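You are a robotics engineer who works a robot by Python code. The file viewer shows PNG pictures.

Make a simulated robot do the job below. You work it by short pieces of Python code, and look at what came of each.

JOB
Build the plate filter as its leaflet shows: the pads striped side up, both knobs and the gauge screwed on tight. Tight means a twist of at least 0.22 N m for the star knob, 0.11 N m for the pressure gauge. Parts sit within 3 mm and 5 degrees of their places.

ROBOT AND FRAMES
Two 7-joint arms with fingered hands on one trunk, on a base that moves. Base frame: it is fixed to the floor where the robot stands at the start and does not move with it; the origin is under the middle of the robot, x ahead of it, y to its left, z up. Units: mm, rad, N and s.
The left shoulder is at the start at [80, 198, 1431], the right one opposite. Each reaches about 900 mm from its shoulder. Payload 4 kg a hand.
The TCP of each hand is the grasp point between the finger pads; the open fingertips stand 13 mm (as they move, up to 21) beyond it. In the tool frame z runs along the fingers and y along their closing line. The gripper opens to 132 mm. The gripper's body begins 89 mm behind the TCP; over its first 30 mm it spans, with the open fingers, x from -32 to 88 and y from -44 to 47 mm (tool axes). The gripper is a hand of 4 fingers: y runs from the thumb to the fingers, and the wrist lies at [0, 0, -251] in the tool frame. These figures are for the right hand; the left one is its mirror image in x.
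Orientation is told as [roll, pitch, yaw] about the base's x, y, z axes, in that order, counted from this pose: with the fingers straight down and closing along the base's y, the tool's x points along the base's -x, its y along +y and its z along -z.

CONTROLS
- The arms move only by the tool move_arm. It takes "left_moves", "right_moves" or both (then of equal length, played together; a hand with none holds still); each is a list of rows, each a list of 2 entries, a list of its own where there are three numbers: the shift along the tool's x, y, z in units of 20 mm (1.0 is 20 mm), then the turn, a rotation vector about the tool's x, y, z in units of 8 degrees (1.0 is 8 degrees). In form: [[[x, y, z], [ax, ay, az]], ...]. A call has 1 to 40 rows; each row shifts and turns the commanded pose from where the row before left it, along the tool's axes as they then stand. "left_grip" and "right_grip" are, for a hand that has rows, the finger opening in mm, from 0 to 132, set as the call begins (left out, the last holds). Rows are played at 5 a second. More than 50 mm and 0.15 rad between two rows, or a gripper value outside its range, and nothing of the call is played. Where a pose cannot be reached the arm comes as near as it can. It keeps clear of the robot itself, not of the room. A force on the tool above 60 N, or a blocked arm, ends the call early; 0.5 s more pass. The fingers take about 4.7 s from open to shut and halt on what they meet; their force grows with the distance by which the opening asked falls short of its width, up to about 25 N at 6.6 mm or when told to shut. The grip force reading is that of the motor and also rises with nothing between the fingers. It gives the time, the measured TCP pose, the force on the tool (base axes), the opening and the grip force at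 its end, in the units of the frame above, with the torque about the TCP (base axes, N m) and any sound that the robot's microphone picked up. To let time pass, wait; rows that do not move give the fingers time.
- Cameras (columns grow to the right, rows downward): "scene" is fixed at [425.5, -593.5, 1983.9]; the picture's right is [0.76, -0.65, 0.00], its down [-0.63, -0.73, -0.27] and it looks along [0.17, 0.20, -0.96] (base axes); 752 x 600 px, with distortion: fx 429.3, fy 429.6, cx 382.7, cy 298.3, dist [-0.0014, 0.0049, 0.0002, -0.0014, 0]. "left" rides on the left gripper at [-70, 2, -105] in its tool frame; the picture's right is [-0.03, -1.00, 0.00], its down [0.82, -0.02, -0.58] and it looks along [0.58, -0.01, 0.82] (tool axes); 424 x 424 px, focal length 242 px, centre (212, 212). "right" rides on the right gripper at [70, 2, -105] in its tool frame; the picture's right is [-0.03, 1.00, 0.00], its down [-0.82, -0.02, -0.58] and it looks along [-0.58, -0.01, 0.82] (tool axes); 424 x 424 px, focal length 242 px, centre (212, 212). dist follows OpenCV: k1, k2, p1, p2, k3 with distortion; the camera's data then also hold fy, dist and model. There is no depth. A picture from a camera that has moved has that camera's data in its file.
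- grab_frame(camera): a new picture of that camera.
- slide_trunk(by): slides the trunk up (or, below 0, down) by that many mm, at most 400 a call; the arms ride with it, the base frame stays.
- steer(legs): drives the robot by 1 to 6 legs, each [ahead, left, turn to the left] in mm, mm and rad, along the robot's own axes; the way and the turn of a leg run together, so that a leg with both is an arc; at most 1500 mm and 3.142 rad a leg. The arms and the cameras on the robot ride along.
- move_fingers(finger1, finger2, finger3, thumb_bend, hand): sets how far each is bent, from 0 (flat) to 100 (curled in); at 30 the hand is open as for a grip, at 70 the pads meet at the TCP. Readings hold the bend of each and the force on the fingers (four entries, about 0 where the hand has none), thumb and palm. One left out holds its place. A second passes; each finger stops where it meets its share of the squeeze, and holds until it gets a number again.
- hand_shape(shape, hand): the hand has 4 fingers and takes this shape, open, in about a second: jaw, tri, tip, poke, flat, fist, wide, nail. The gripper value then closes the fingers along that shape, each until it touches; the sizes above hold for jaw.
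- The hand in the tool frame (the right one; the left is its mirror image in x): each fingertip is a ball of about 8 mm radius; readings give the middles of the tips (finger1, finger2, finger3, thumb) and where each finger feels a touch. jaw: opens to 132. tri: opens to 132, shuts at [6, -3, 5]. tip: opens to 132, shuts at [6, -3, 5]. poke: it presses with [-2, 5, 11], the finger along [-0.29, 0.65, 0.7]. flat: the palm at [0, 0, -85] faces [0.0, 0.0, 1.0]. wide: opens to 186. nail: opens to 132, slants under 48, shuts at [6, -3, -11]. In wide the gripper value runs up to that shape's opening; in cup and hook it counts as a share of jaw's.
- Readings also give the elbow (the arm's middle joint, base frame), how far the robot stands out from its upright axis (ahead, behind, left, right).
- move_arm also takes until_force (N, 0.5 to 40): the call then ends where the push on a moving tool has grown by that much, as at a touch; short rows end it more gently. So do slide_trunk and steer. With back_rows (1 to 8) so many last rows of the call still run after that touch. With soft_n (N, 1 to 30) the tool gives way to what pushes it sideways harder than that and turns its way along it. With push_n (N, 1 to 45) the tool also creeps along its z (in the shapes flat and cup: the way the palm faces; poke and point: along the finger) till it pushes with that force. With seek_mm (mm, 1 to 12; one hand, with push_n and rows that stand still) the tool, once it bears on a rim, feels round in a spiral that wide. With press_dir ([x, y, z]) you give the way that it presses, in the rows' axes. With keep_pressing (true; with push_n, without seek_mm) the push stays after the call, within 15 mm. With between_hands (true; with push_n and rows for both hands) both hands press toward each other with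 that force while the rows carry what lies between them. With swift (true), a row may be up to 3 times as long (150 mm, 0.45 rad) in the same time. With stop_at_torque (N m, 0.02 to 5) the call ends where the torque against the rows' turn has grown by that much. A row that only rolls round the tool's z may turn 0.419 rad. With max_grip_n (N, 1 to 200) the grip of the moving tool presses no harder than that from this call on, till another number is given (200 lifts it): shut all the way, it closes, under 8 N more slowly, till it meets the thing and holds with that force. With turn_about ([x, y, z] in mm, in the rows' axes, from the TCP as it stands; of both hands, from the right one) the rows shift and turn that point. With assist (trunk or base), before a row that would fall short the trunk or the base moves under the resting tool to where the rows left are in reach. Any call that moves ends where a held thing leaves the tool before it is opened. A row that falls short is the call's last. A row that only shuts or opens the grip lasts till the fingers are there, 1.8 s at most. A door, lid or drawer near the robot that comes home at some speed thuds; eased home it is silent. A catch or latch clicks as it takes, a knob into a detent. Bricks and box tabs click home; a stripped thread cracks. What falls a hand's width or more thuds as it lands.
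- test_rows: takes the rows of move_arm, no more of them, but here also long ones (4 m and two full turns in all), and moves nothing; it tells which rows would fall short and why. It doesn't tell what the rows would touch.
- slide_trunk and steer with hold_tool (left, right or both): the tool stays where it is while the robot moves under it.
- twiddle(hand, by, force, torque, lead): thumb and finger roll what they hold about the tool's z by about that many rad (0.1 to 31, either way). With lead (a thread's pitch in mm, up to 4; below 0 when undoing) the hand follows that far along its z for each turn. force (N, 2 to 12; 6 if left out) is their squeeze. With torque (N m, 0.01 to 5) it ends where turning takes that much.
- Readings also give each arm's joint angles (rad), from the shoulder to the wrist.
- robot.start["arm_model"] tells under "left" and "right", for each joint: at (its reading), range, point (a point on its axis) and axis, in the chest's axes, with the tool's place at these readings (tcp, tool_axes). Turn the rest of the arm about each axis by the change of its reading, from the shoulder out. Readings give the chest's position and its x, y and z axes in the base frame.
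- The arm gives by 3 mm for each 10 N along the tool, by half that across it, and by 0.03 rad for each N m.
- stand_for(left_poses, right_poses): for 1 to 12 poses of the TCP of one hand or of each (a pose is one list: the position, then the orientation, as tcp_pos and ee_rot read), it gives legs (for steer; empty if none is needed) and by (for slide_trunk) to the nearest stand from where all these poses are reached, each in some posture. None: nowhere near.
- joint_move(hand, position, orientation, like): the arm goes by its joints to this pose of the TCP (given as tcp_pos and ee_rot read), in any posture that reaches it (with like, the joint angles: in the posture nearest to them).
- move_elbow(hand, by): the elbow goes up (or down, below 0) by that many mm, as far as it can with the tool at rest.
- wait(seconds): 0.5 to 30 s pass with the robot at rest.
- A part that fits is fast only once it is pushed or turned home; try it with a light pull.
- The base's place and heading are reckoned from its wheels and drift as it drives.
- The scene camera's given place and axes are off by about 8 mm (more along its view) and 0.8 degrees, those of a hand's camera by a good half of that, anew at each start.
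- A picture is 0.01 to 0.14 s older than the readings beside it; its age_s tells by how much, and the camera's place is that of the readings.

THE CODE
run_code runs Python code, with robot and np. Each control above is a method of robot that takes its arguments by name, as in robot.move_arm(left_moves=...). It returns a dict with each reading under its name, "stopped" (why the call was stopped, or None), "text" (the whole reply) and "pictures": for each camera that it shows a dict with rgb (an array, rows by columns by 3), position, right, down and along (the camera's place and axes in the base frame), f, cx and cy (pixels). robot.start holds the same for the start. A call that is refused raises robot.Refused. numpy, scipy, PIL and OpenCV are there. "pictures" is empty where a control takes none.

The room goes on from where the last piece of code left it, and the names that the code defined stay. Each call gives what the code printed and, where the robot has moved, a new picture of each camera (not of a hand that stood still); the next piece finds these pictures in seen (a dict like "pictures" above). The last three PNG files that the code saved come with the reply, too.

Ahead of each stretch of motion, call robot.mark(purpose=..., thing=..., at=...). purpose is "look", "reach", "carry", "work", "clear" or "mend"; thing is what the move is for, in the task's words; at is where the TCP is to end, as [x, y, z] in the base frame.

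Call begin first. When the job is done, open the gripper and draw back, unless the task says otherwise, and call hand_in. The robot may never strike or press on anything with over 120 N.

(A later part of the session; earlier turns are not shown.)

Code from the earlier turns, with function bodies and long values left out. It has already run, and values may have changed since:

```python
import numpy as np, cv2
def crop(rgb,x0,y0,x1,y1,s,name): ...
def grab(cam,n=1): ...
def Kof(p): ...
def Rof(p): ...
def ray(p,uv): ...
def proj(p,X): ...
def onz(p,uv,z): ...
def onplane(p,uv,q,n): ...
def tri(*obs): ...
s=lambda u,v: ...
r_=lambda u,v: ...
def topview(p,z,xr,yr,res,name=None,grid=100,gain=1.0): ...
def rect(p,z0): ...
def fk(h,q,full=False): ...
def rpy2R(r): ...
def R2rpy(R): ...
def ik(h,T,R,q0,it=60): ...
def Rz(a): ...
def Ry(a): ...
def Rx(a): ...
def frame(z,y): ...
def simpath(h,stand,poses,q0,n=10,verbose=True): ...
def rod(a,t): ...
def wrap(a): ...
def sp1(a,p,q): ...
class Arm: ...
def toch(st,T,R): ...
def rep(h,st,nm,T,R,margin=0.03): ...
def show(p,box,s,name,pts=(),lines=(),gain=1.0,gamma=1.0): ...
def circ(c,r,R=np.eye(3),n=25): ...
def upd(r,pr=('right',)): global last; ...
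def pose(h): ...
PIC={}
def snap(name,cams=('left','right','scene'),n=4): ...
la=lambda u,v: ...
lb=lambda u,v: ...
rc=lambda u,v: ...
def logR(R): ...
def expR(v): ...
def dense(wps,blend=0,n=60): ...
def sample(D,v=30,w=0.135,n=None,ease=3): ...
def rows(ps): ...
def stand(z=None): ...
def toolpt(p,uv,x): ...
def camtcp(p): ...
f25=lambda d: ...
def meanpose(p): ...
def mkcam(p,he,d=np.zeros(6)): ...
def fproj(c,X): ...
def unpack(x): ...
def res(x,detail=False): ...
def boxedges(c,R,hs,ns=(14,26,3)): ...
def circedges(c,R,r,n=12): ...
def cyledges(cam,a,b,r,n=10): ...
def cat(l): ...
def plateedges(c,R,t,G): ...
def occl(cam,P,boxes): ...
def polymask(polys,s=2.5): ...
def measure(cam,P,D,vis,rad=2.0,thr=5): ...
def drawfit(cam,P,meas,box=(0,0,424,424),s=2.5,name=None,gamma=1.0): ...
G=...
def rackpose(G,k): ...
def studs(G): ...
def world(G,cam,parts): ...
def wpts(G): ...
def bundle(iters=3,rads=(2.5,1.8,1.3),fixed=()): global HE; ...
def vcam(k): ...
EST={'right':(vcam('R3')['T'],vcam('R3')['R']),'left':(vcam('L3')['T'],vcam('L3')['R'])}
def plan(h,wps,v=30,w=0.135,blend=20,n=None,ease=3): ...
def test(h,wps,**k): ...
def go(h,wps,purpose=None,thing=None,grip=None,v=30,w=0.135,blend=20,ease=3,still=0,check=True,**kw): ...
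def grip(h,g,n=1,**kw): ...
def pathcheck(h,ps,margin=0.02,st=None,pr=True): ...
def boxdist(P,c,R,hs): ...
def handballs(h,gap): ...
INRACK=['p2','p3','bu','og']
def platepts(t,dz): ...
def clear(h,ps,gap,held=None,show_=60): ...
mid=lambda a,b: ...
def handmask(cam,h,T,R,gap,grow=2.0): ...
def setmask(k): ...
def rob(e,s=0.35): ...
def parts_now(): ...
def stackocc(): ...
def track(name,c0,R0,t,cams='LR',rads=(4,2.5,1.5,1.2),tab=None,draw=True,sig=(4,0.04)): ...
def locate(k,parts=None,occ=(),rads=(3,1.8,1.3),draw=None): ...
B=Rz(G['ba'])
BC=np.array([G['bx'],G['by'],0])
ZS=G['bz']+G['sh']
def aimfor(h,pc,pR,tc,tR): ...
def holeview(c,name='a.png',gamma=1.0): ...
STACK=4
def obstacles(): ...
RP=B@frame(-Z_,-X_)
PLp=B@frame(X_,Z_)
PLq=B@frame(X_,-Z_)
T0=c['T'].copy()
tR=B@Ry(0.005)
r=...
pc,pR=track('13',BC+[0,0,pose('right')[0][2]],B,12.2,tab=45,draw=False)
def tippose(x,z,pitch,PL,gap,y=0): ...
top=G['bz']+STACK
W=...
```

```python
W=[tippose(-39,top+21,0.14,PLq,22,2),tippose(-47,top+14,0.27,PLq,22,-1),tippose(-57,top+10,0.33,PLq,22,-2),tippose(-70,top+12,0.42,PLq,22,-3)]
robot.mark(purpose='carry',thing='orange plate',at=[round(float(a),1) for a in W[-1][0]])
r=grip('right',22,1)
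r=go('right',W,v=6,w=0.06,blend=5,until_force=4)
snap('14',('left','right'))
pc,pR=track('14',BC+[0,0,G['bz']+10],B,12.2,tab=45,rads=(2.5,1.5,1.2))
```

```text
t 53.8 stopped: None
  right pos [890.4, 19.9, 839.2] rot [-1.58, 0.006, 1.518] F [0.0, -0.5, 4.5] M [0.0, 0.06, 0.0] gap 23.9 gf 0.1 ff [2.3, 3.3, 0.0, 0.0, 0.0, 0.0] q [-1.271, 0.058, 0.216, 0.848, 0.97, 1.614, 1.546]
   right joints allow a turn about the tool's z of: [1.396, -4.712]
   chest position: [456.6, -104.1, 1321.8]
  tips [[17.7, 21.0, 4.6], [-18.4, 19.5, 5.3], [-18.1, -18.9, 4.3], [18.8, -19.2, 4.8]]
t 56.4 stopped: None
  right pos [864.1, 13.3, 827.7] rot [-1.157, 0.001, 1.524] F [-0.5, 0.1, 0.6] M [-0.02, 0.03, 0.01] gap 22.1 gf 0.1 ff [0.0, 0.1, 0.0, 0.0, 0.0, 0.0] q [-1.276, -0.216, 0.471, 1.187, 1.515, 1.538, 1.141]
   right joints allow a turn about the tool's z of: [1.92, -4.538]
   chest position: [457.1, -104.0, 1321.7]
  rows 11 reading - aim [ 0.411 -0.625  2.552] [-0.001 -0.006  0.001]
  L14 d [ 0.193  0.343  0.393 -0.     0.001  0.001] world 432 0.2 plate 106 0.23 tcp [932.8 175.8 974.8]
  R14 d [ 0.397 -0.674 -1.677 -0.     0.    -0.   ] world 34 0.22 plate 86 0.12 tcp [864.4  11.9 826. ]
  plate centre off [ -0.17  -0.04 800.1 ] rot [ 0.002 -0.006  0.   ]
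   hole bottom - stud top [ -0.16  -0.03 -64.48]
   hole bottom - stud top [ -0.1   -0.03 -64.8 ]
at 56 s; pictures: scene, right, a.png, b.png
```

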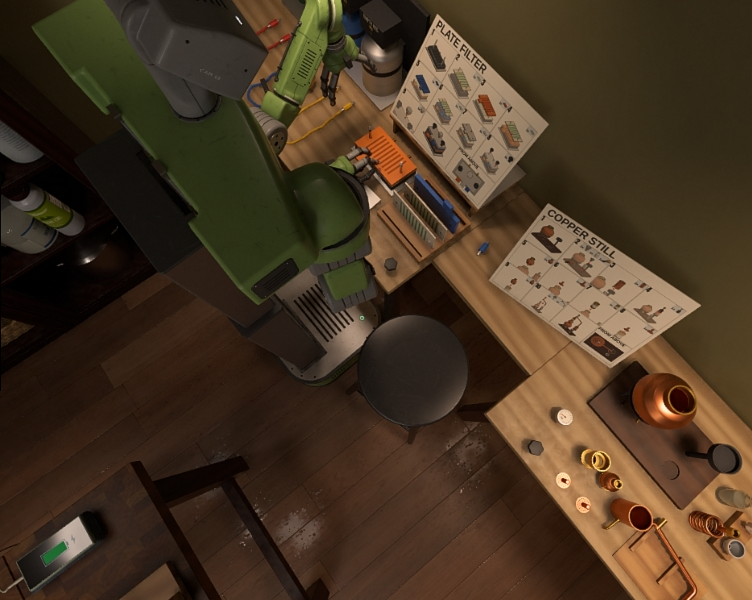

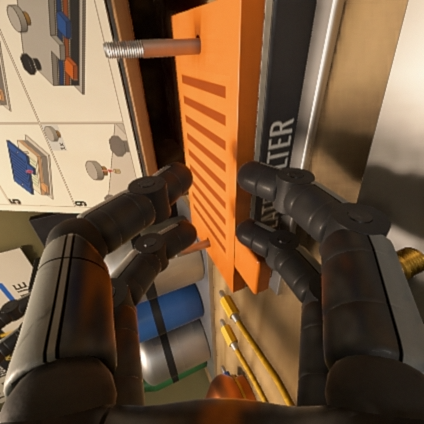

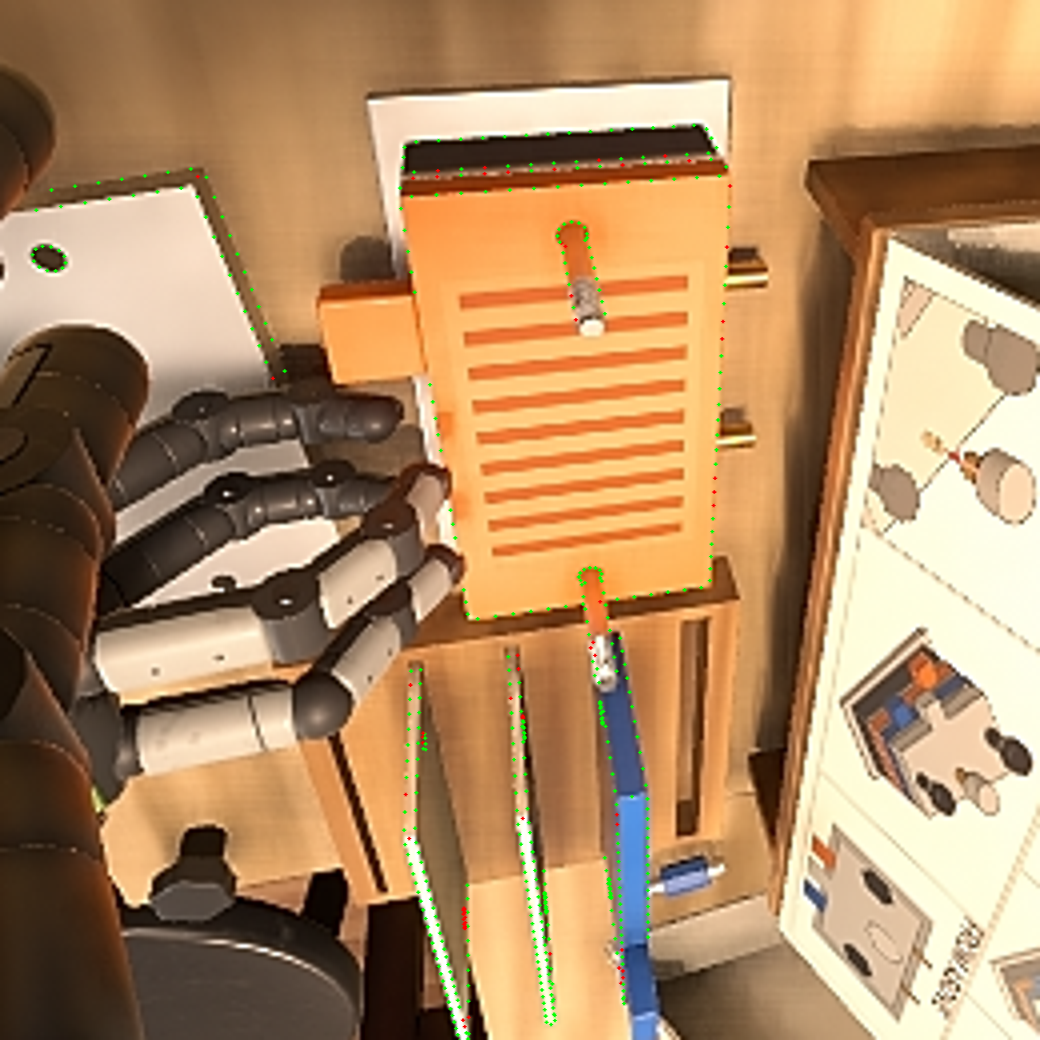

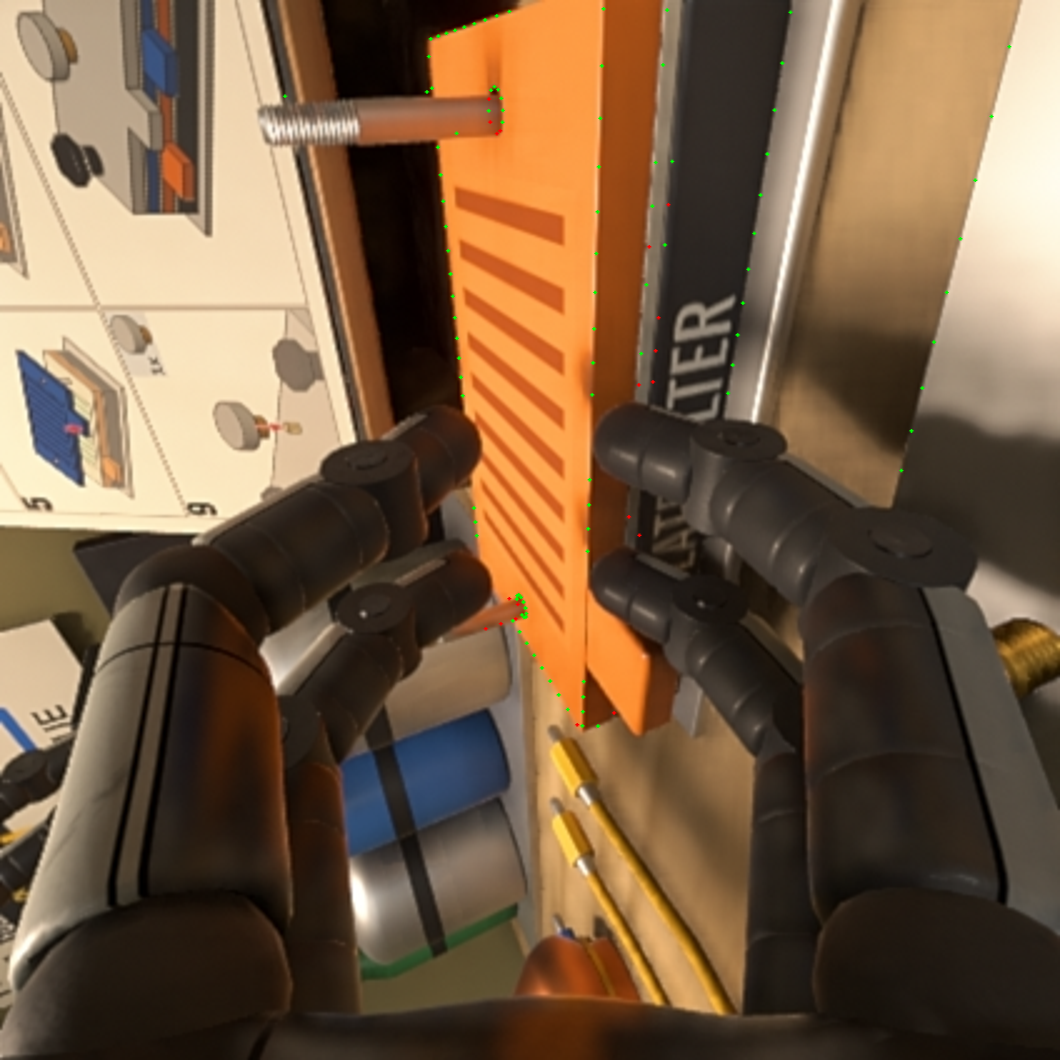

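```python
STACK=16; EST['right']=(PIC['R14']['fit']['T'],PIC['R14']['fit']['R'])
g2=rackpose(G,'p2')[0]*[1,1,0]
W=[((855,0,872),mid(0.95,0)),((846,-110,918),mid(0.45,0)),(g2+[0,0,908],RP),(g2+[0,0,886],RP)]
ps=plan('right',W,blend=20); clear('right',ps,22,None,25)
r=go('right',W,'reach','filter pad',grip=14)
snap('15',('right',)); c=locate('R15'); EST['right']=(c['T'],c['R']); print(g2)
assert np.linalg.norm((c['T']-g2)[:2])<3.5
r=go('right',[(g2+[0,0,859],RP)],'reach','filter pad',v=8,until_force=3)
if r['stopped'] is None: r=grip('right',0,2)
snap('16',('right',)); c=locate('R16'); EST['right']=(c['T'],c['R']); T0=c['T'].copy()
inh=c['R'].T@(rackpose(G,'p2')[0]-c['T']); print(inh); INRACK.remove('p2')
HOV=BC+[0,0,868]-PLp@inh
W=[(T0+[0,0,48],RP),((822,-172,950),mid(0.36,0.0)),((822,-55,985),Rz(0.12)@mid(1.05,np.pi/2)),((850,0,955),Rz(0.12)@mid(1.42,0.82*np.pi)),((884,14,900),PLp),(HOV,PLp)]
ps=plan('right',W,blend=12,ease=4); clear('right',ps[3:],4,platepts(4,inh[2]),40); print(test('right',W,blend=12,ease=4)[:200],[p[0].round(1) for p in ps[:6]])
```

```text
clear ('hand', 'base') (np.float64(11.1), array([864.,  12., 826.]))
  clear ('hand', 'cover') (np.float64(19.0), array([864.,  12., 826.]))
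  clear ('hand', 'nip') (np.float64(12.2), array([864.,  12., 826.]))
  clear ('hand', 'ogtab') (np.float64(7.8), array([864.,  12., 826.]))
  clear ('hand', 'p2') (np.float64(16.0), array([ 843., -217.,  888.]))
  clear ('hand', 'p3') (np.float64(18.7), array([ 843., -217.,  888.]))
t 59.9 stopped: None
  right pos [842.4, -217.3, 885.9] rot [0.003, -0.001, 1.521] F [-0.8, -0.2, 0.4] M [-0.01, -0.01, 0.03] gap 13.7 gf 0.1 ff [0.1, 0.0, 0.0, 0.0, 0.0, 0.0] q [-0.269, -0.686, 1.276, 1.314, 2.197, 2.45, -0.63]
   right joints allow a turn about the tool's z of: [3.84, -2.443]
   chest position: [457.1, -104.1, 1321.5]
  rows 13 reading - aim [-0.118 -0.324 -0.1  ] [ 0.001  0.003 -0.002]
  R15 d [-0.485 -0.296 -0.106  0.     0.001  0.   ] 246 0.25 tcp [ 841.3 -218.2  885.4] [ 0.004 -0.002  1.522]
[ 842.518 -216.976    0.   ]
t 61.6 stopped: None
  right pos [844.2, -215.3, 859.2] rot [0.003, -0.001, 1.521] F [0.2, -0.5, -0.7] M [-0.02, 0.01, -0.02] gap 13.7 gf 0.1 ff [0.0, 0.1, 0.0, 0.0, 0.0, 0.1] q [-0.272, -0.639, 1.171, 1.323, 2.264, 2.358, -0.56]
   right joints allow a turn about the tool's z of: [3.84, -2.618]
   chest position: [457.2, -104.1, 1321.5]
  rows 6 reading - aim [1.682 1.676 0.2  ] [ 0.001  0.003 -0.002]
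t 63.1 stopped: None
  right pos [843.9, -215.3, 859.2] rot [0.003, -0.001, 1.522] F [0.1, 0.2, 0.5] M [-0.01, 0.01, 0.02] gap 0.3 gf 25.3 ff [23.2, 22.7, 21.7, 0.0, 23.9, 0.1] q [-0.272, -0.639, 1.171, 1.323, 2.264, 2.358, -0.56]
   right joints allow a turn about the tool's z of: [3.84, -2.618]
   chest position: [457.1, -104.1, 1321.5]
  tips [[17.3, 7.2, 5.7], [-18.1, 6.7, 3.9], [-17.7, -5.7, 6.2], [19.1, -6.7, 4.9]]
  R16 d [-0.154 -0.972 -0.228  0.001  0.001 -0.   ] 232 0.32 tcp [ 842.6 -216.6  858.7] [ 0.005 -0.002  1.523]
[ 0.47  -0.197 42.327]
  clear ('hand', 'p3') (np.float64(31.2), array([ 843., -216.,  897.]))
  clear ('hand', 'ogtab') (np.float64(16.6), array([888.,  15., 868.]))
  clear ('hand', 'base') (np.float64(25.7), array([888.,  15., 868.]))
  clear ('hand', 'nip') (np.float64(37.4), array([888.,  15., 868.]))
  clear ('held', 'rack') (np.float64(15.8), array([ 843., -216.,  897.]))
  clear ('held', 'p3') (np.float64(18.0), array([ 822., -162.,  953.]))
  clear ('held', 'butab') (np.float64(30.0), array([ 822., -142.,  959.]))
  clear ('held', 'studR') (np.float64(8.4), array([888.,  15., 868.]))
  clear ('held', 'studL') (np.float64(8.4), array([888.,  15., 868.]))
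every row is in reach
right fingertips at the last pose, as now bent (base frame): [[895.0, 34.0, 875.0], [894.0, -2.0, 875.0], [894.0, -2.0, 862.0], [896.0, 35.0, 862.0]] [array([ 842.6, -216.6,  858.7]), array([ 842.6, -216.6,  863.9]), array([ 842.6, -216.6,  876.6]), array([ 842.5, -216.5,  896.8]), array([ 837.1, -204.8,  918.1]), array([ 829.4, -188.1,  934.3])]
at 63 s; pictures: scene, right
```

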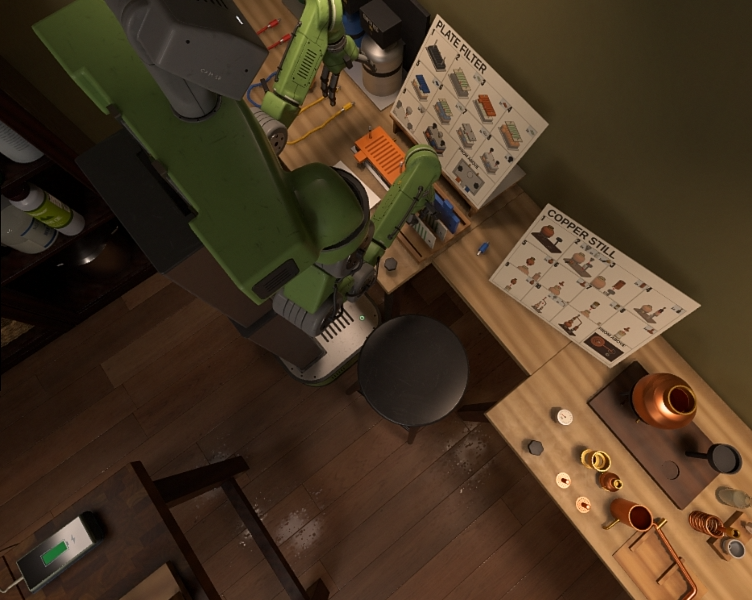

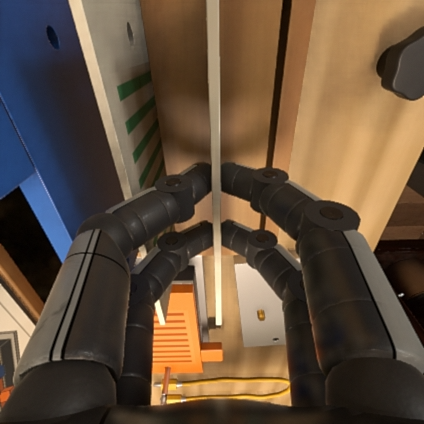

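```python
r=go('right',W,'carry','filter pad',blend=12,ease=4)
snap('17',('left','right'))
pc,pR=track('17',BC+[0,0,868],B,4)
```

```text
t 70.3 stopped: None
  right pos [890.5, 17.5, 867.6] rot [1.581, -0.002, -1.615] F [-0.9, 0.6, -0.5] M [0.01, 0.03, 0.01] gap 0.3 gf 24.6 ff [23.5, 23.4, 23.7, 0.1, 23.5, 0.1] q [-1.269, -0.187, 0.738, 0.564, 0.967, 1.606, -1.578]
   right joints allow a turn about the tool's z of: [4.712, -1.571]
   chest position: [456.7, -103.2, 1322.5]
  rows 34 reading - aim [ 2.228  2.209 -0.597] [-0.002 -0.01   0.003]
  L17 d [ 0.225 -0.192 -0.824  0.     0.     0.001] world 254 0.2 plate 102 0.2 tcp [932.3 175.8 974.7]
  R17 d [ 0.369  0.712  0.406 -0.    -0.     0.   ] world 111 0.24 plate 90 0.19 tcp [889.8  17.5 867.8]
  plate centre off [  1.59   2.71 867.68] rot [ 0.007  0.001 -0.005]
   hole bottom - stud top [1.97 2.72 7.61]
   hole bottom - stud top [1.2  2.72 6.48]
at 70 s; pictures: scene, right, a.png, b.png
```

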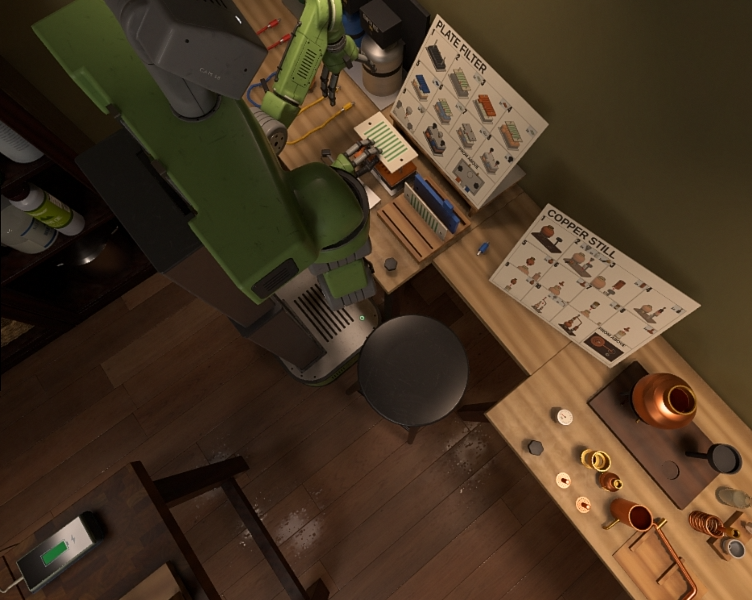

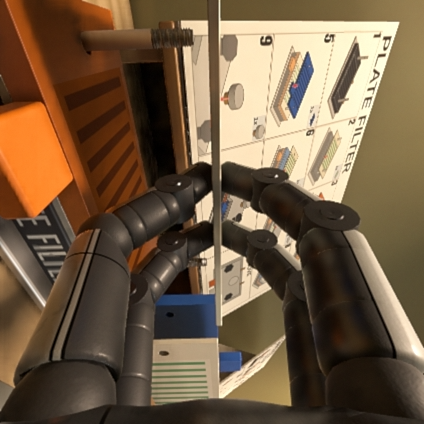

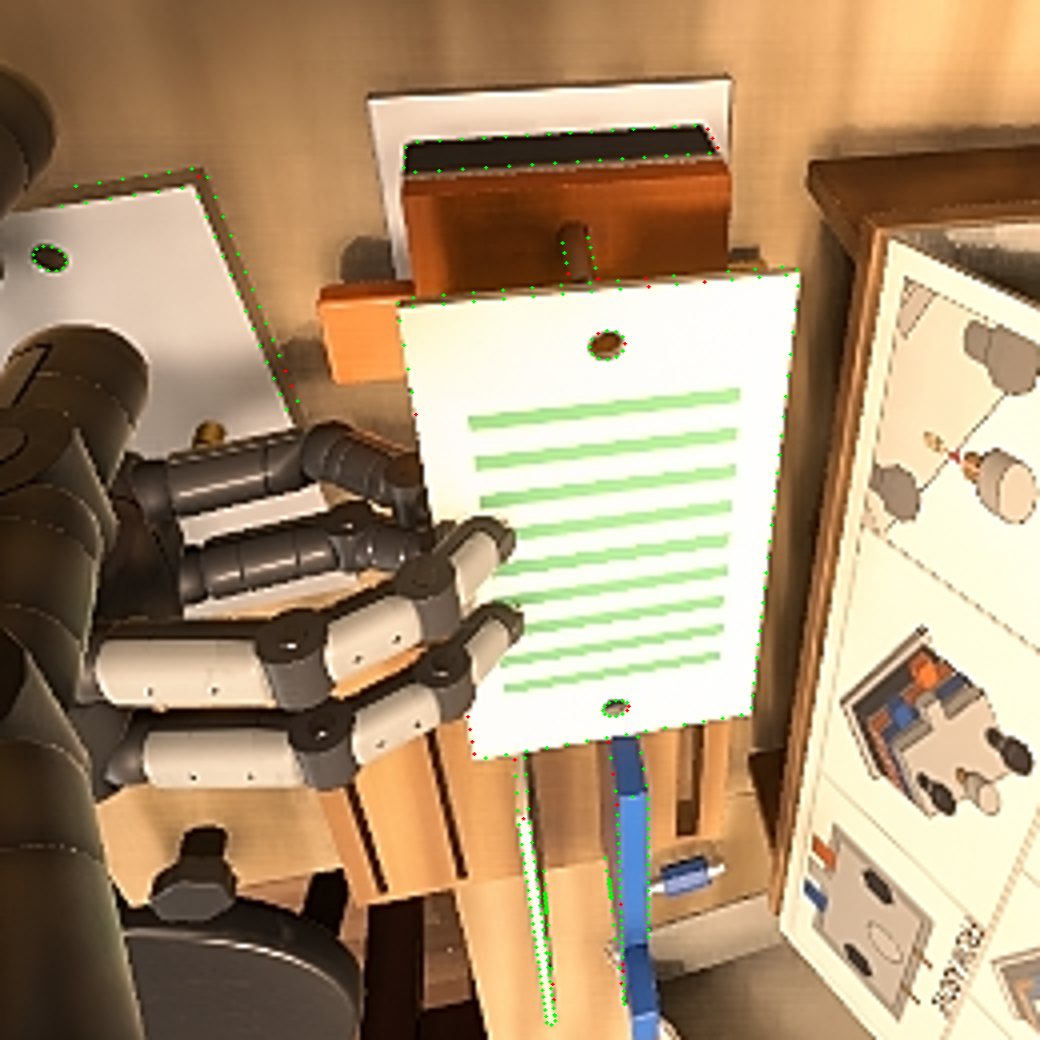

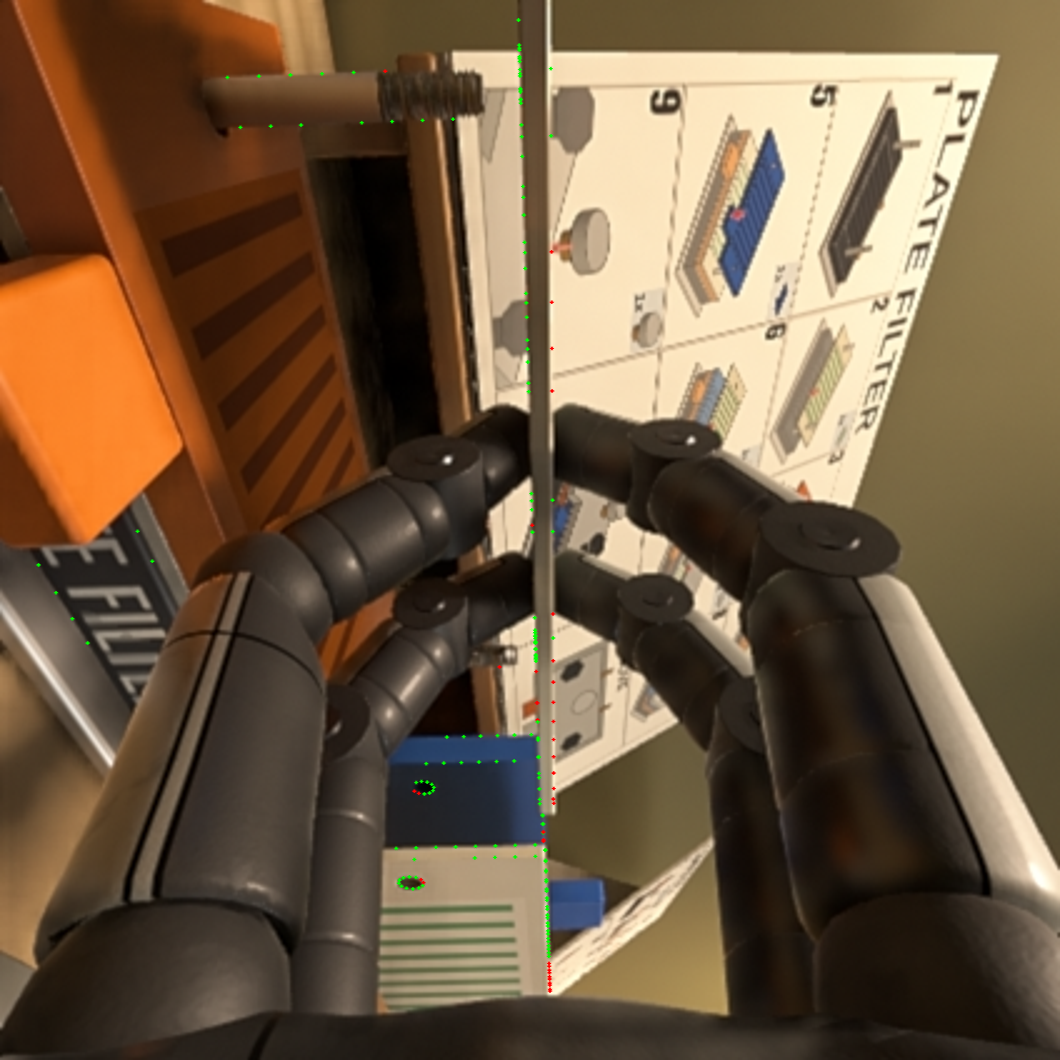

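```python
def sync(name): EST['right']=(PIC['R'+name]['fit']['T'],PIC['R'+name]['fit']['R'])
def holeerr(pc,pR): return max(np.linalg.norm((pc+pR@[0,sy*G['hy'],0]-a)[:2]) for a,sy in zip(studs(G),(1,-1)))
sync('17'); tR=B@Ry(0.03)
r=go('right',[aimfor('right',pc,pR,BC+[0,0,ZS+4.2],tR)],'carry','filter pad',v=4,ease=2,until_force=3)
snap('18',('left','right'))
pc,pR=track('18',BC+[0,0,ZS+4],tR,4,draw=False); sync('18')
assert holeerr(pc,pR)<1.5
yaw=logR(B.T@pR)[2]; tR=Rz(-yaw)@pR if abs(yaw)>0.003 else pR
r=go('right',[aimfor('right',pc,pR,BC+[0,0,ZS+3],tR),aimfor('right',pc,pR,BC+[0,0,848],tR)],'carry','filter pad',v=2.5,ease=4,blend=0,until_force=3)
snap('19',('left','right'))
pc,pR=track('19',BC+[0,0,pose('right')[0][2]-1],tR,4); sync('19')
```

```text
t 71.3 stopped: None
  right pos [887.4, 13.2, 864.0] rot [1.547, -0.009, -1.615] F [0.8, -0.5, -0.8] M [0.01, 0.01, 0.01] gap 0.3 gf 24.9 ff [23.6, 23.5, 23.8, 0.0, 23.5, 0.0] q [-1.272, -0.223, 0.77, 0.585, 1.009, 1.587, -1.602]
   right joints allow a turn about the tool's z of: [4.712, -1.571]
   chest position: [456.6, -103.4, 1322.5]
  rows 3 reading - aim [-0.741 -1.435 -0.239] [ 0.     0.006 -0.005]
  L18 d [ 0.161 -0.218 -1.004  0.     0.001  0.001] world 255 0.2 plate 100 0.21 tcp [932.2 175.7 974.6]
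  R18 d [ 0.809  1.048  1.064  0.    -0.     0.   ] world 108 0.3 plate 91 0.16 tcp [887.9  14.5 864.8]
  plate centre off [ -0.54  -0.31 863.22] rot [-0.001  0.034 -0.003]
   hole bottom - stud top [-0.41 -0.31  2.53]
   hole bottom - stud top [-0.8  -0.31  2.63]
t 73.5 stopped: None
  right pos [890.2, 13.6, 848.8] rot [1.549, -0.009, -1.614] F [-0.4, 0.3, -1.0] M [0.0, -0.02, 0.01] gap 0.3 gf 25.4 ff [23.7, 23.5, 23.8, 0.0, 23.3, 0.0] q [-1.271, -0.166, 0.705, 0.539, 0.993, 1.592, -1.552]
   right joints allow a turn about the tool's z of: [4.712, -1.571]
   chest position: [456.7, -103.1, 1322.5]
  rows 10 reading - aim [ 1.732 -1.168 -0.743] [ 0.001 -0.     0.001]
  L19 d [ 0.17   0.001 -0.671 -0.001  0.     0.001] world 281 0.2 plate 101 0.18 tcp [932.3 176.1 974.9]
  R19 d [ 0.095  1.131  0.094 -0.     0.     0.   ] world 111 0.21 plate 38 0.36 tcp [888.6  14.5 849.2]
  plate centre off [  0.11   0.01 848.01] rot [-0.008  0.023 -0.002]
   hole bottom - stud top [  0.22  -0.01 -13.28]
   hole bottom - stud top [ -0.08  -0.   -11.97]
at 74 s; pictures: scene, right, a.png, b.png
```

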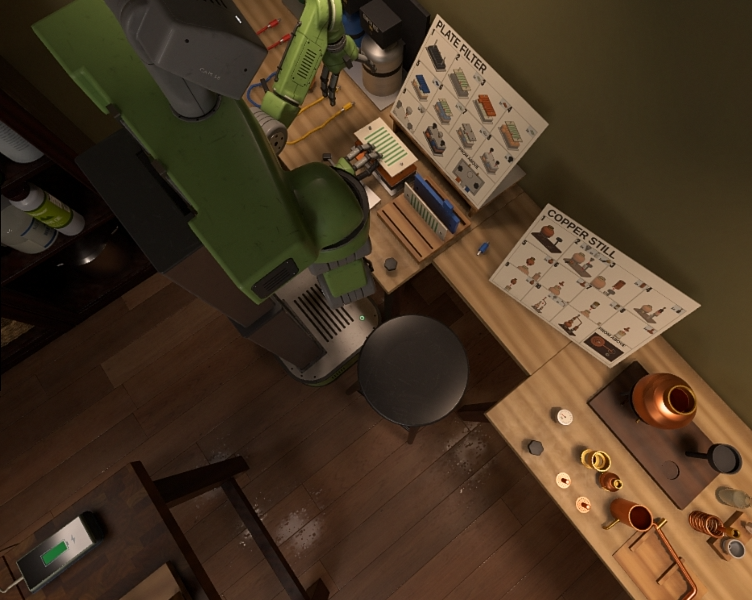

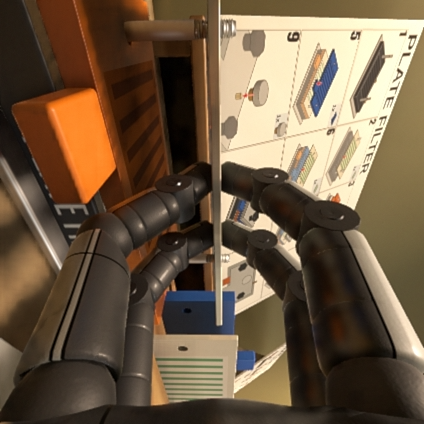

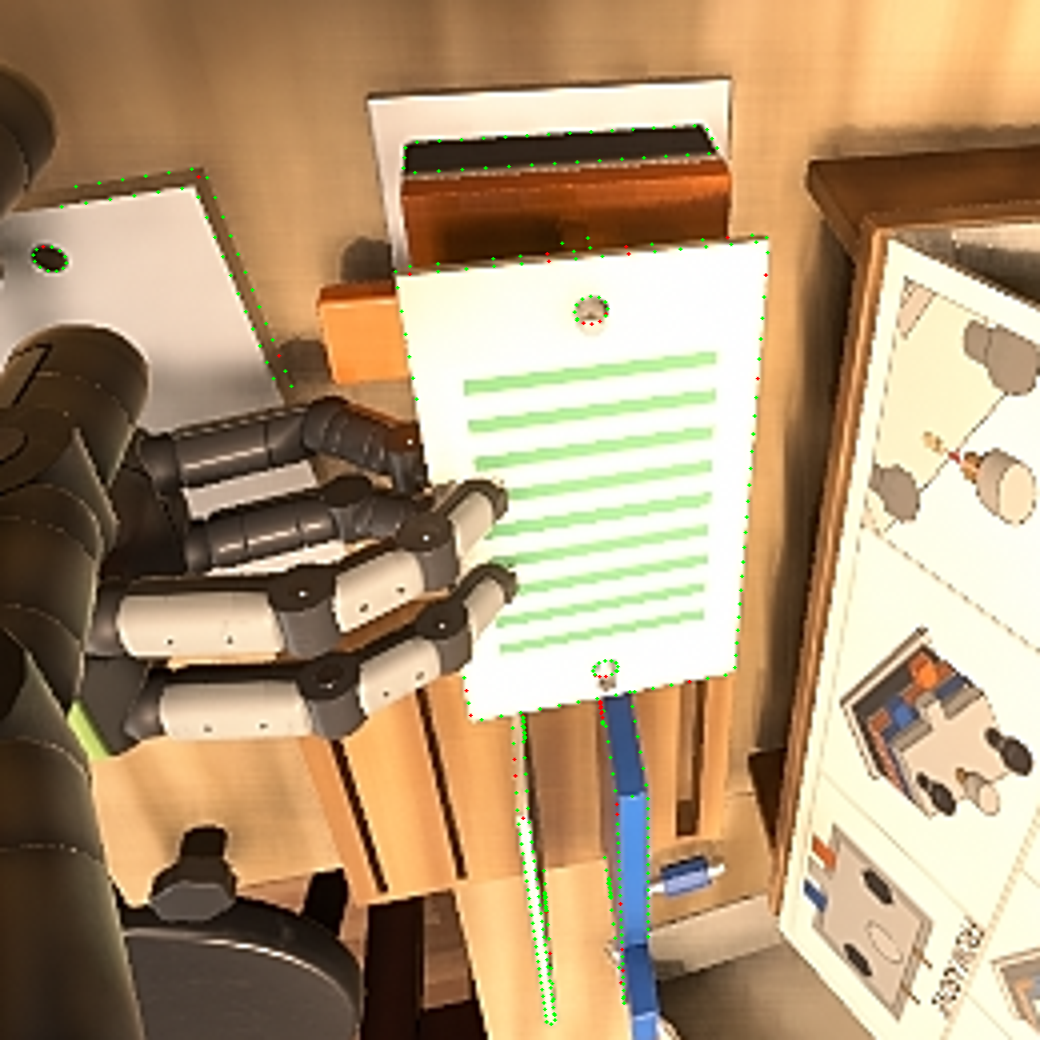

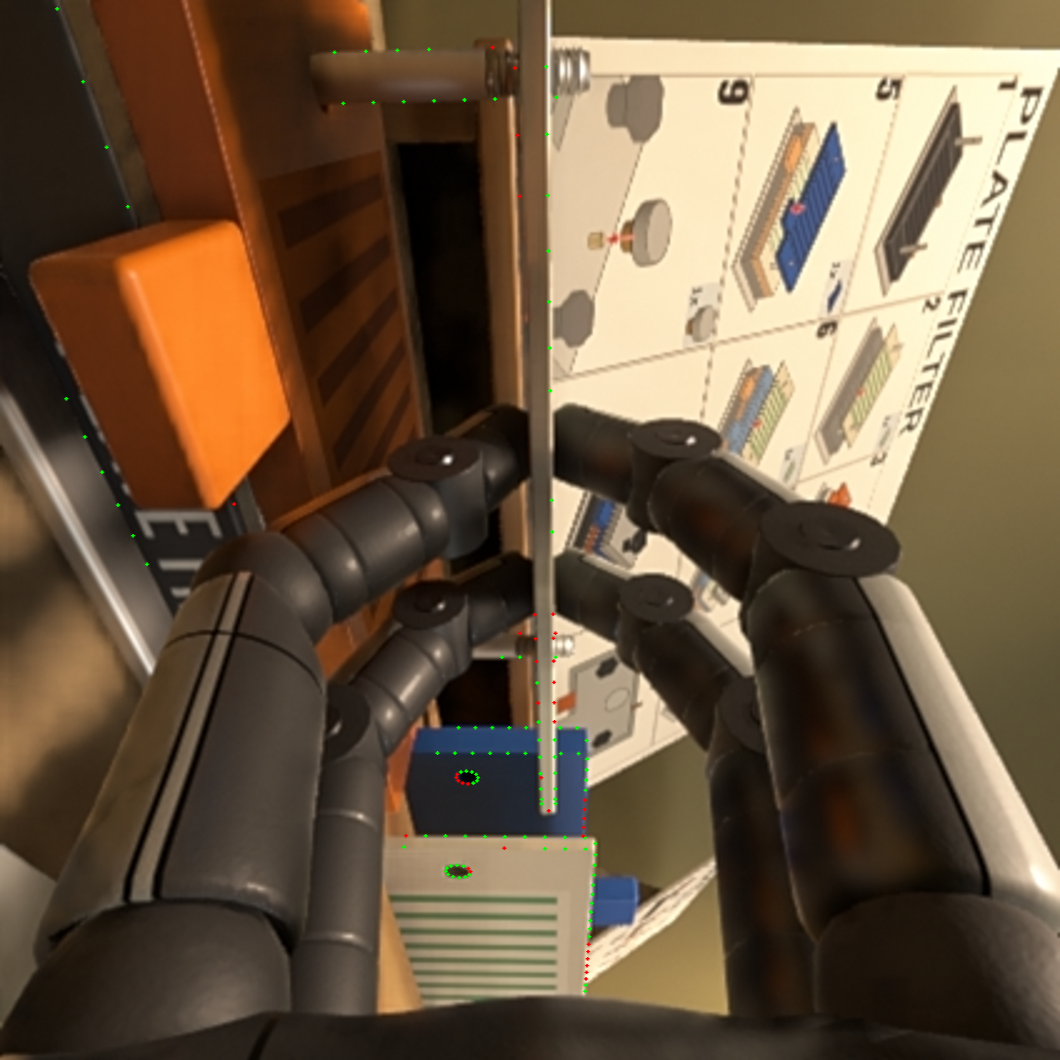

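```python
top=G['bz']+STACK
W=[tippose(-39,top+20,0.15,PLp,16,-3),tippose(-47,top+14,0.29,PLp,16,-5),tippose(-57,top+10,0.36,PLp,16,-6),tippose(-68,top+13,0.45,PLp,16,-7)]
clear('right',plan('right',W,v=6,w=0.06,blend=5),16,None,20)
robot.mark(purpose='carry',thing='filter pad',at=[round(float(a),1) for a in W[-1][0]])
r=grip('right',16,1)
r=go('right',W,v=6,w=0.06,blend=5,until_force=4)
snap('20',('left','right'))
pc,pR=track('20',BC+[0,0,top+2],B,4,rads=(2.5,1.5,1.2),draw=False); sync('20')
```

```text
clear ('hand', 'base') (np.float64(3.0), array([887.,  12., 841.]))
  clear ('hand', 'ogtab') (np.float64(3.9), array([889.,  15., 849.]))
t 74.7 stopped: None
  right pos [890.0, 13.5, 849.1] rot [1.549, -0.009, -1.615] F [-0.6, 0.8, -0.4] M [0.0, 0.0, -0.01] gap 16.0 gf 0.0 ff [0.0, 0.0, 0.0, 0.1, 0.1, 0.0] q [-1.271, -0.166, 0.705, 0.539, 0.993, 1.592, -1.552]
   right joints allow a turn about the tool's z of: [4.712, -1.571]
   chest position: [456.5, -103.3, 1322.5]
  tips [[17.7, 16.2, 4.5], [-17.7, 15.8, 4.1], [-18.1, -17.2, 5.2], [18.7, -16.3, 5.7]]
t 77.5 stopped: None
  right pos [864.3, 9.0, 834.9] rot [1.122, -0.002, -1.616] F [0.2, 0.0, -0.4] M [0.01, 0.01, 0.01] gap 16.0 gf 0.0 ff [0.1, 0.1, 0.0, 0.1, 0.1, 0.0] q [-1.265, -0.466, 1.059, 0.74, 1.546, 1.466, -1.888]
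   right joints allow a turn about the tool's z of: [5.061, -1.222]
   chest position: [456.6, -103.5, 1322.5]
  rows 11 reading - aim [-0.473 -0.869 -0.443] [-0.002 -0.001  0.002]
  L20 d [ 0.366 -0.244 -0.553  0.     0.001  0.   ] world 330 0.2 plate 105 0.3 tcp [932.6 175.6 974.9]
  R20 d [ 0.863  0.782  0.135 -0.    -0.     0.001] world 206 0.26 plate 77 0.2 tcp [864.1   9.2 836.1]
  plate centre off [ -0.35  -0.54 807.96] rot [-0.001 -0.012  0.001]
   hole bottom - stud top [ -0.42  -0.54 -52.73]
   hole bottom - stud top [ -0.23  -0.54 -52.61]
at 77 s; pictures: scene, right
```

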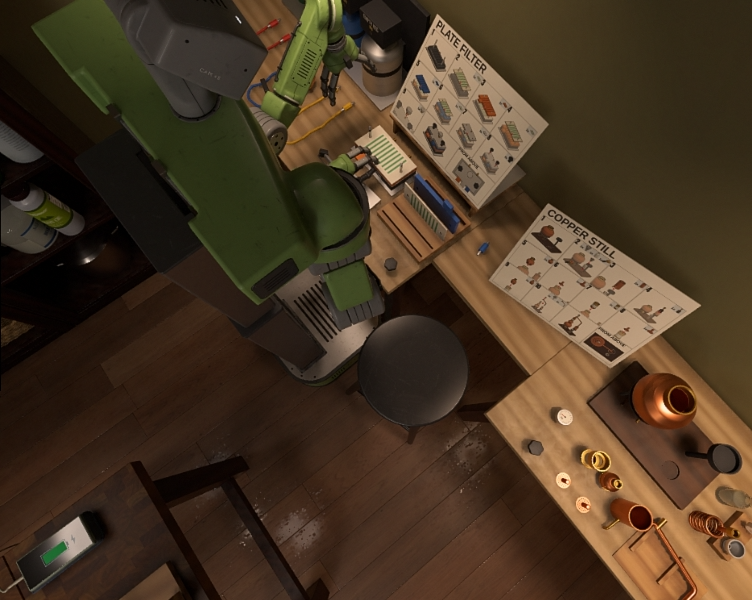

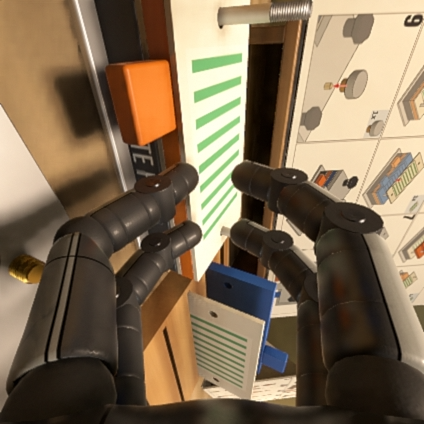

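```python
STACK=20
g2=rackpose(G,'bu')[0]*[1,1,0]
W=[((855,0,876),mid(1.0,0.9*np.pi)),((868,-90,935),mid(0.65,0.5*np.pi)),((917,-205,932),mid(0.15,0.08*np.pi)),(g2+[0,0,910],RP),(g2+[0,0,886],RP)]
ps=plan('right',W,blend=20); clear('right',ps,20,None,25)
r=go('right',W,'reach','blue plate',grip=20)
snap('21',('right',)); c=locate('R21'); EST['right']=(c['T'],c['R']); print(g2)
assert np.linalg.norm((c['T']-g2)[:2])<3.5
g2=g2+B@[0.5,0,0]
r=go('right',[(g2+[0,0,880],RP),(g2+[0,0,860.5],RP)],'reach','blue plate',grip=17,v=7,blend=2,until_force=3)
if r['stopped'] is None: r=grip('right',0,2)
snap('22',('right',)); c=locate('R22'); EST['right']=(c['T'],c['R']); T0=c['T'].copy()
inh=c['R'].T@(rackpose(G,'bu')[0]-c['T']); print(inh); INRACK.remove('bu')
HOV=BC+[0,0,874]-PLq@inh
W=[(T0+[0,0,48],RP),((920,-205,955),mid(0.3,0)),((900,-115,960),mid(0.95,0)),((889,2,910),mid(1.5,0)),(HOV,PLq)]
ps=plan('right',W,blend=15,v=24,w=0.11,ease=4); hp=platepts(12,inh[2]); clear('right',ps[3:],12,hp,40); print(len(ps),robot.test_rows(right_moves=rows(ps))['text'][:200])
```

```text
clear ('hand', 'base') (np.float64(12.8), array([864.,   9., 836.]))
  clear ('hand', 'nip') (np.float64(24.6), array([864.,   9., 836.]))
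  clear ('hand', 'ogtab') (np.float64(13.2), array([864.,   9., 836.]))
  clear ('hand', 'butab') (np.float64(8.9), array([ 926., -221.,  893.]))
  clear ('hand', 'bu') (np.float64(11.6), array([ 926., -221.,  886.]))
  clear ('hand', 'p3') (np.float64(18.8), array([ 926., -221.,  886.]))
t 83.5 stopped: None
  right pos [926.8, -222.2, 883.2] rot [0.005, -0.003, 1.521] F [-0.4, -0.6, 0.2] M [-0.02, 0.03, -0.01] gap 20.2 gf 0.1 ff [0.0, 0.1, 0.1, 0.0, 0.0, 0.1] q [-0.199, -0.326, 1.187, 1.012, 2.241, 2.393, -0.654]
   right joints allow a turn about the tool's z of: [4.014, -2.443]
   chest position: [457.8, -104.1, 1322.8]
  rows 28 reading - aim [ 0.398 -1.309 -2.8  ] [ 0.003  0.005 -0.002]
  R21 d [ 0.522 -0.352  0.722 -0.    -0.001 -0.001] 118 0.28 tcp [ 926.  -222.9  884.1] [ 0.005 -0.003  1.519]
[ 926.402 -220.891    0.   ]
t 85.3 stopped: None
  right pos [927.3, -219.0, 860.5] rot [0.0, 0.005, 1.529] F [0.0, 0.8, 0.2] M [0.01, 0.0, 0.02] gap 17.5 gf 0.0 ff [0.0, 0.0, 0.1, 0.1, 0.1, 0.0] q [-0.209, -0.307, 1.107, 1.031, 2.29, 2.311, -0.599]
   right joints allow a turn about the tool's z of: [3.84, -2.618]
   chest position: [457.9, -104.1, 1322.8]
  rows 7 reading - aim [0.398 1.914 0.   ] [-0.005  0.     0.006]
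t 86.7 stopped: None
  right pos [925.9, -219.9, 861.1] rot [-0.002, 0.003, 1.53] F [0.3, -0.5, 0.7] M [0.0, -0.02, 0.0] gap 8.9 gf 24.8 ff [22.1, 21.6, 21.4, 0.1, 22.4, 0.0] q [-0.209, -0.307, 1.105, 1.031, 2.292, 2.307, -0.599]
   right joints allow a turn about the tool's z of: [3.84, -2.618]
   chest position: [458.0, -104.1, 1322.8]
  tips [[17.6, 11.8, 4.4], [-17.5, 11.2, 4.0], [-17.9, -9.2, 3.9], [18.6, -10.1, 3.9]]
  R22 d [ 0.844 -1.669 -0.145 -0.    -0.001  0.001] 102 0.32 tcp [ 926.7 -221.2  861.1] [-0.     0.003  1.53 ]
[-0.428  0.333 45.289]
  clear ('hand', 'p3') (np.float64(25.4), array([ 927., -221.,  892.]))
  clear ('hand', 'base') (np.float64(26.8), array([885.,  15., 874.]))
  clear ('hand', 'ogtab') (np.float64(21.7), array([885.,  15., 874.]))
  clear ('held', 'table') (np.float64(36.2), array([ 927., -221.,  892.]))
  clear ('held', 'rack') (np.float64(7.5), array([ 927., -221.,  892.]))
  clear ('held', 'p3') (np.float64(34.1), array([ 927., -221.,  892.]))
  clear ('held', 'studR') (np.float64(10.6), array([885.,  15., 874.]))
  clear ('held', 'studL') (np.float64(10.6), array([885.,  15., 874.]))
22 every row is in reach
right fingertips at the last pose, as now bent (base frame): [[890.0, -1.0, 863.0], [892.0, 35.0, 864.0], [892.0, 35.0, 885.0], [890.0, -2.0, 885.0]]
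at 87 s; pictures: scene, right
```

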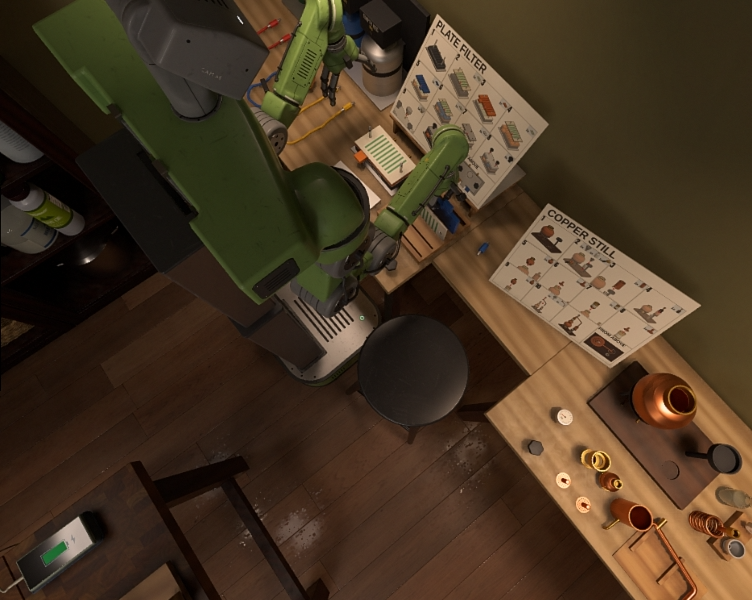

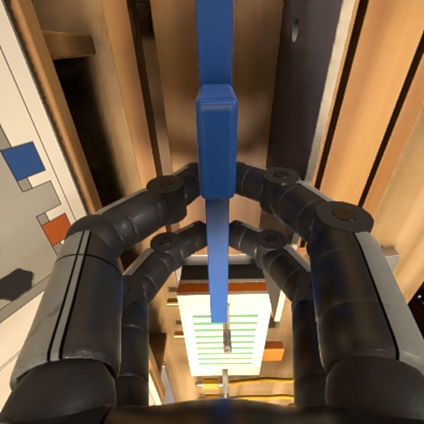

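```python
r=go('right',W,'carry','blue plate',blend=15,v=24,w=0.11,ease=4)
snap('23',('left','right'))
pc,pR=track('23',BC+[0,0,873.5],B,12.2,tab=-45,rads=(6,4,2.5,1.5,1.2),sig=(4,0.1)); sync('23')
```

```text
t 91.5 stopped: None
  right pos [886.3, 19.0, 875.6] rot [-1.571, -0.005, 1.522] F [0.7, -0.2, -1.1] M [-0.01, 0.07, -0.01] gap 8.9 gf 25.5 ff [23.4, 21.9, 21.3, 0.0, 22.4, 0.0] q [-1.283, -0.052, 0.284, 1.042, 1.021, 1.6, 1.407]
   right joints allow a turn about the tool's z of: [1.571, -4.712]
   chest position: [457.4, -102.1, 1320.8]
  rows 21 reading - aim [0.984 3.526 1.267] [ 0.005 -0.    -0.001]
  L23 d [ 0.146  0.163  0.342 -0.001  0.001 -0.   ] world 180 0.19 plate 102 0.1 tcp [932.7 176.3 975.4]
  R23 d [-1.181 -2.223 -0.67   0.     0.    -0.   ] world 22 0.19 plate 31 0.29 tcp [884.5  17.1 874.6]
  plate centre off [ -0.47   2.29 872.97] rot [0.013 0.038 0.005]
   hole bottom - stud top [-1.04  2.36  9.27]
   hole bottom - stud top [-0.36  2.37  7.21]
at 91 s; pictures: scene, right, a.png, b.png
```

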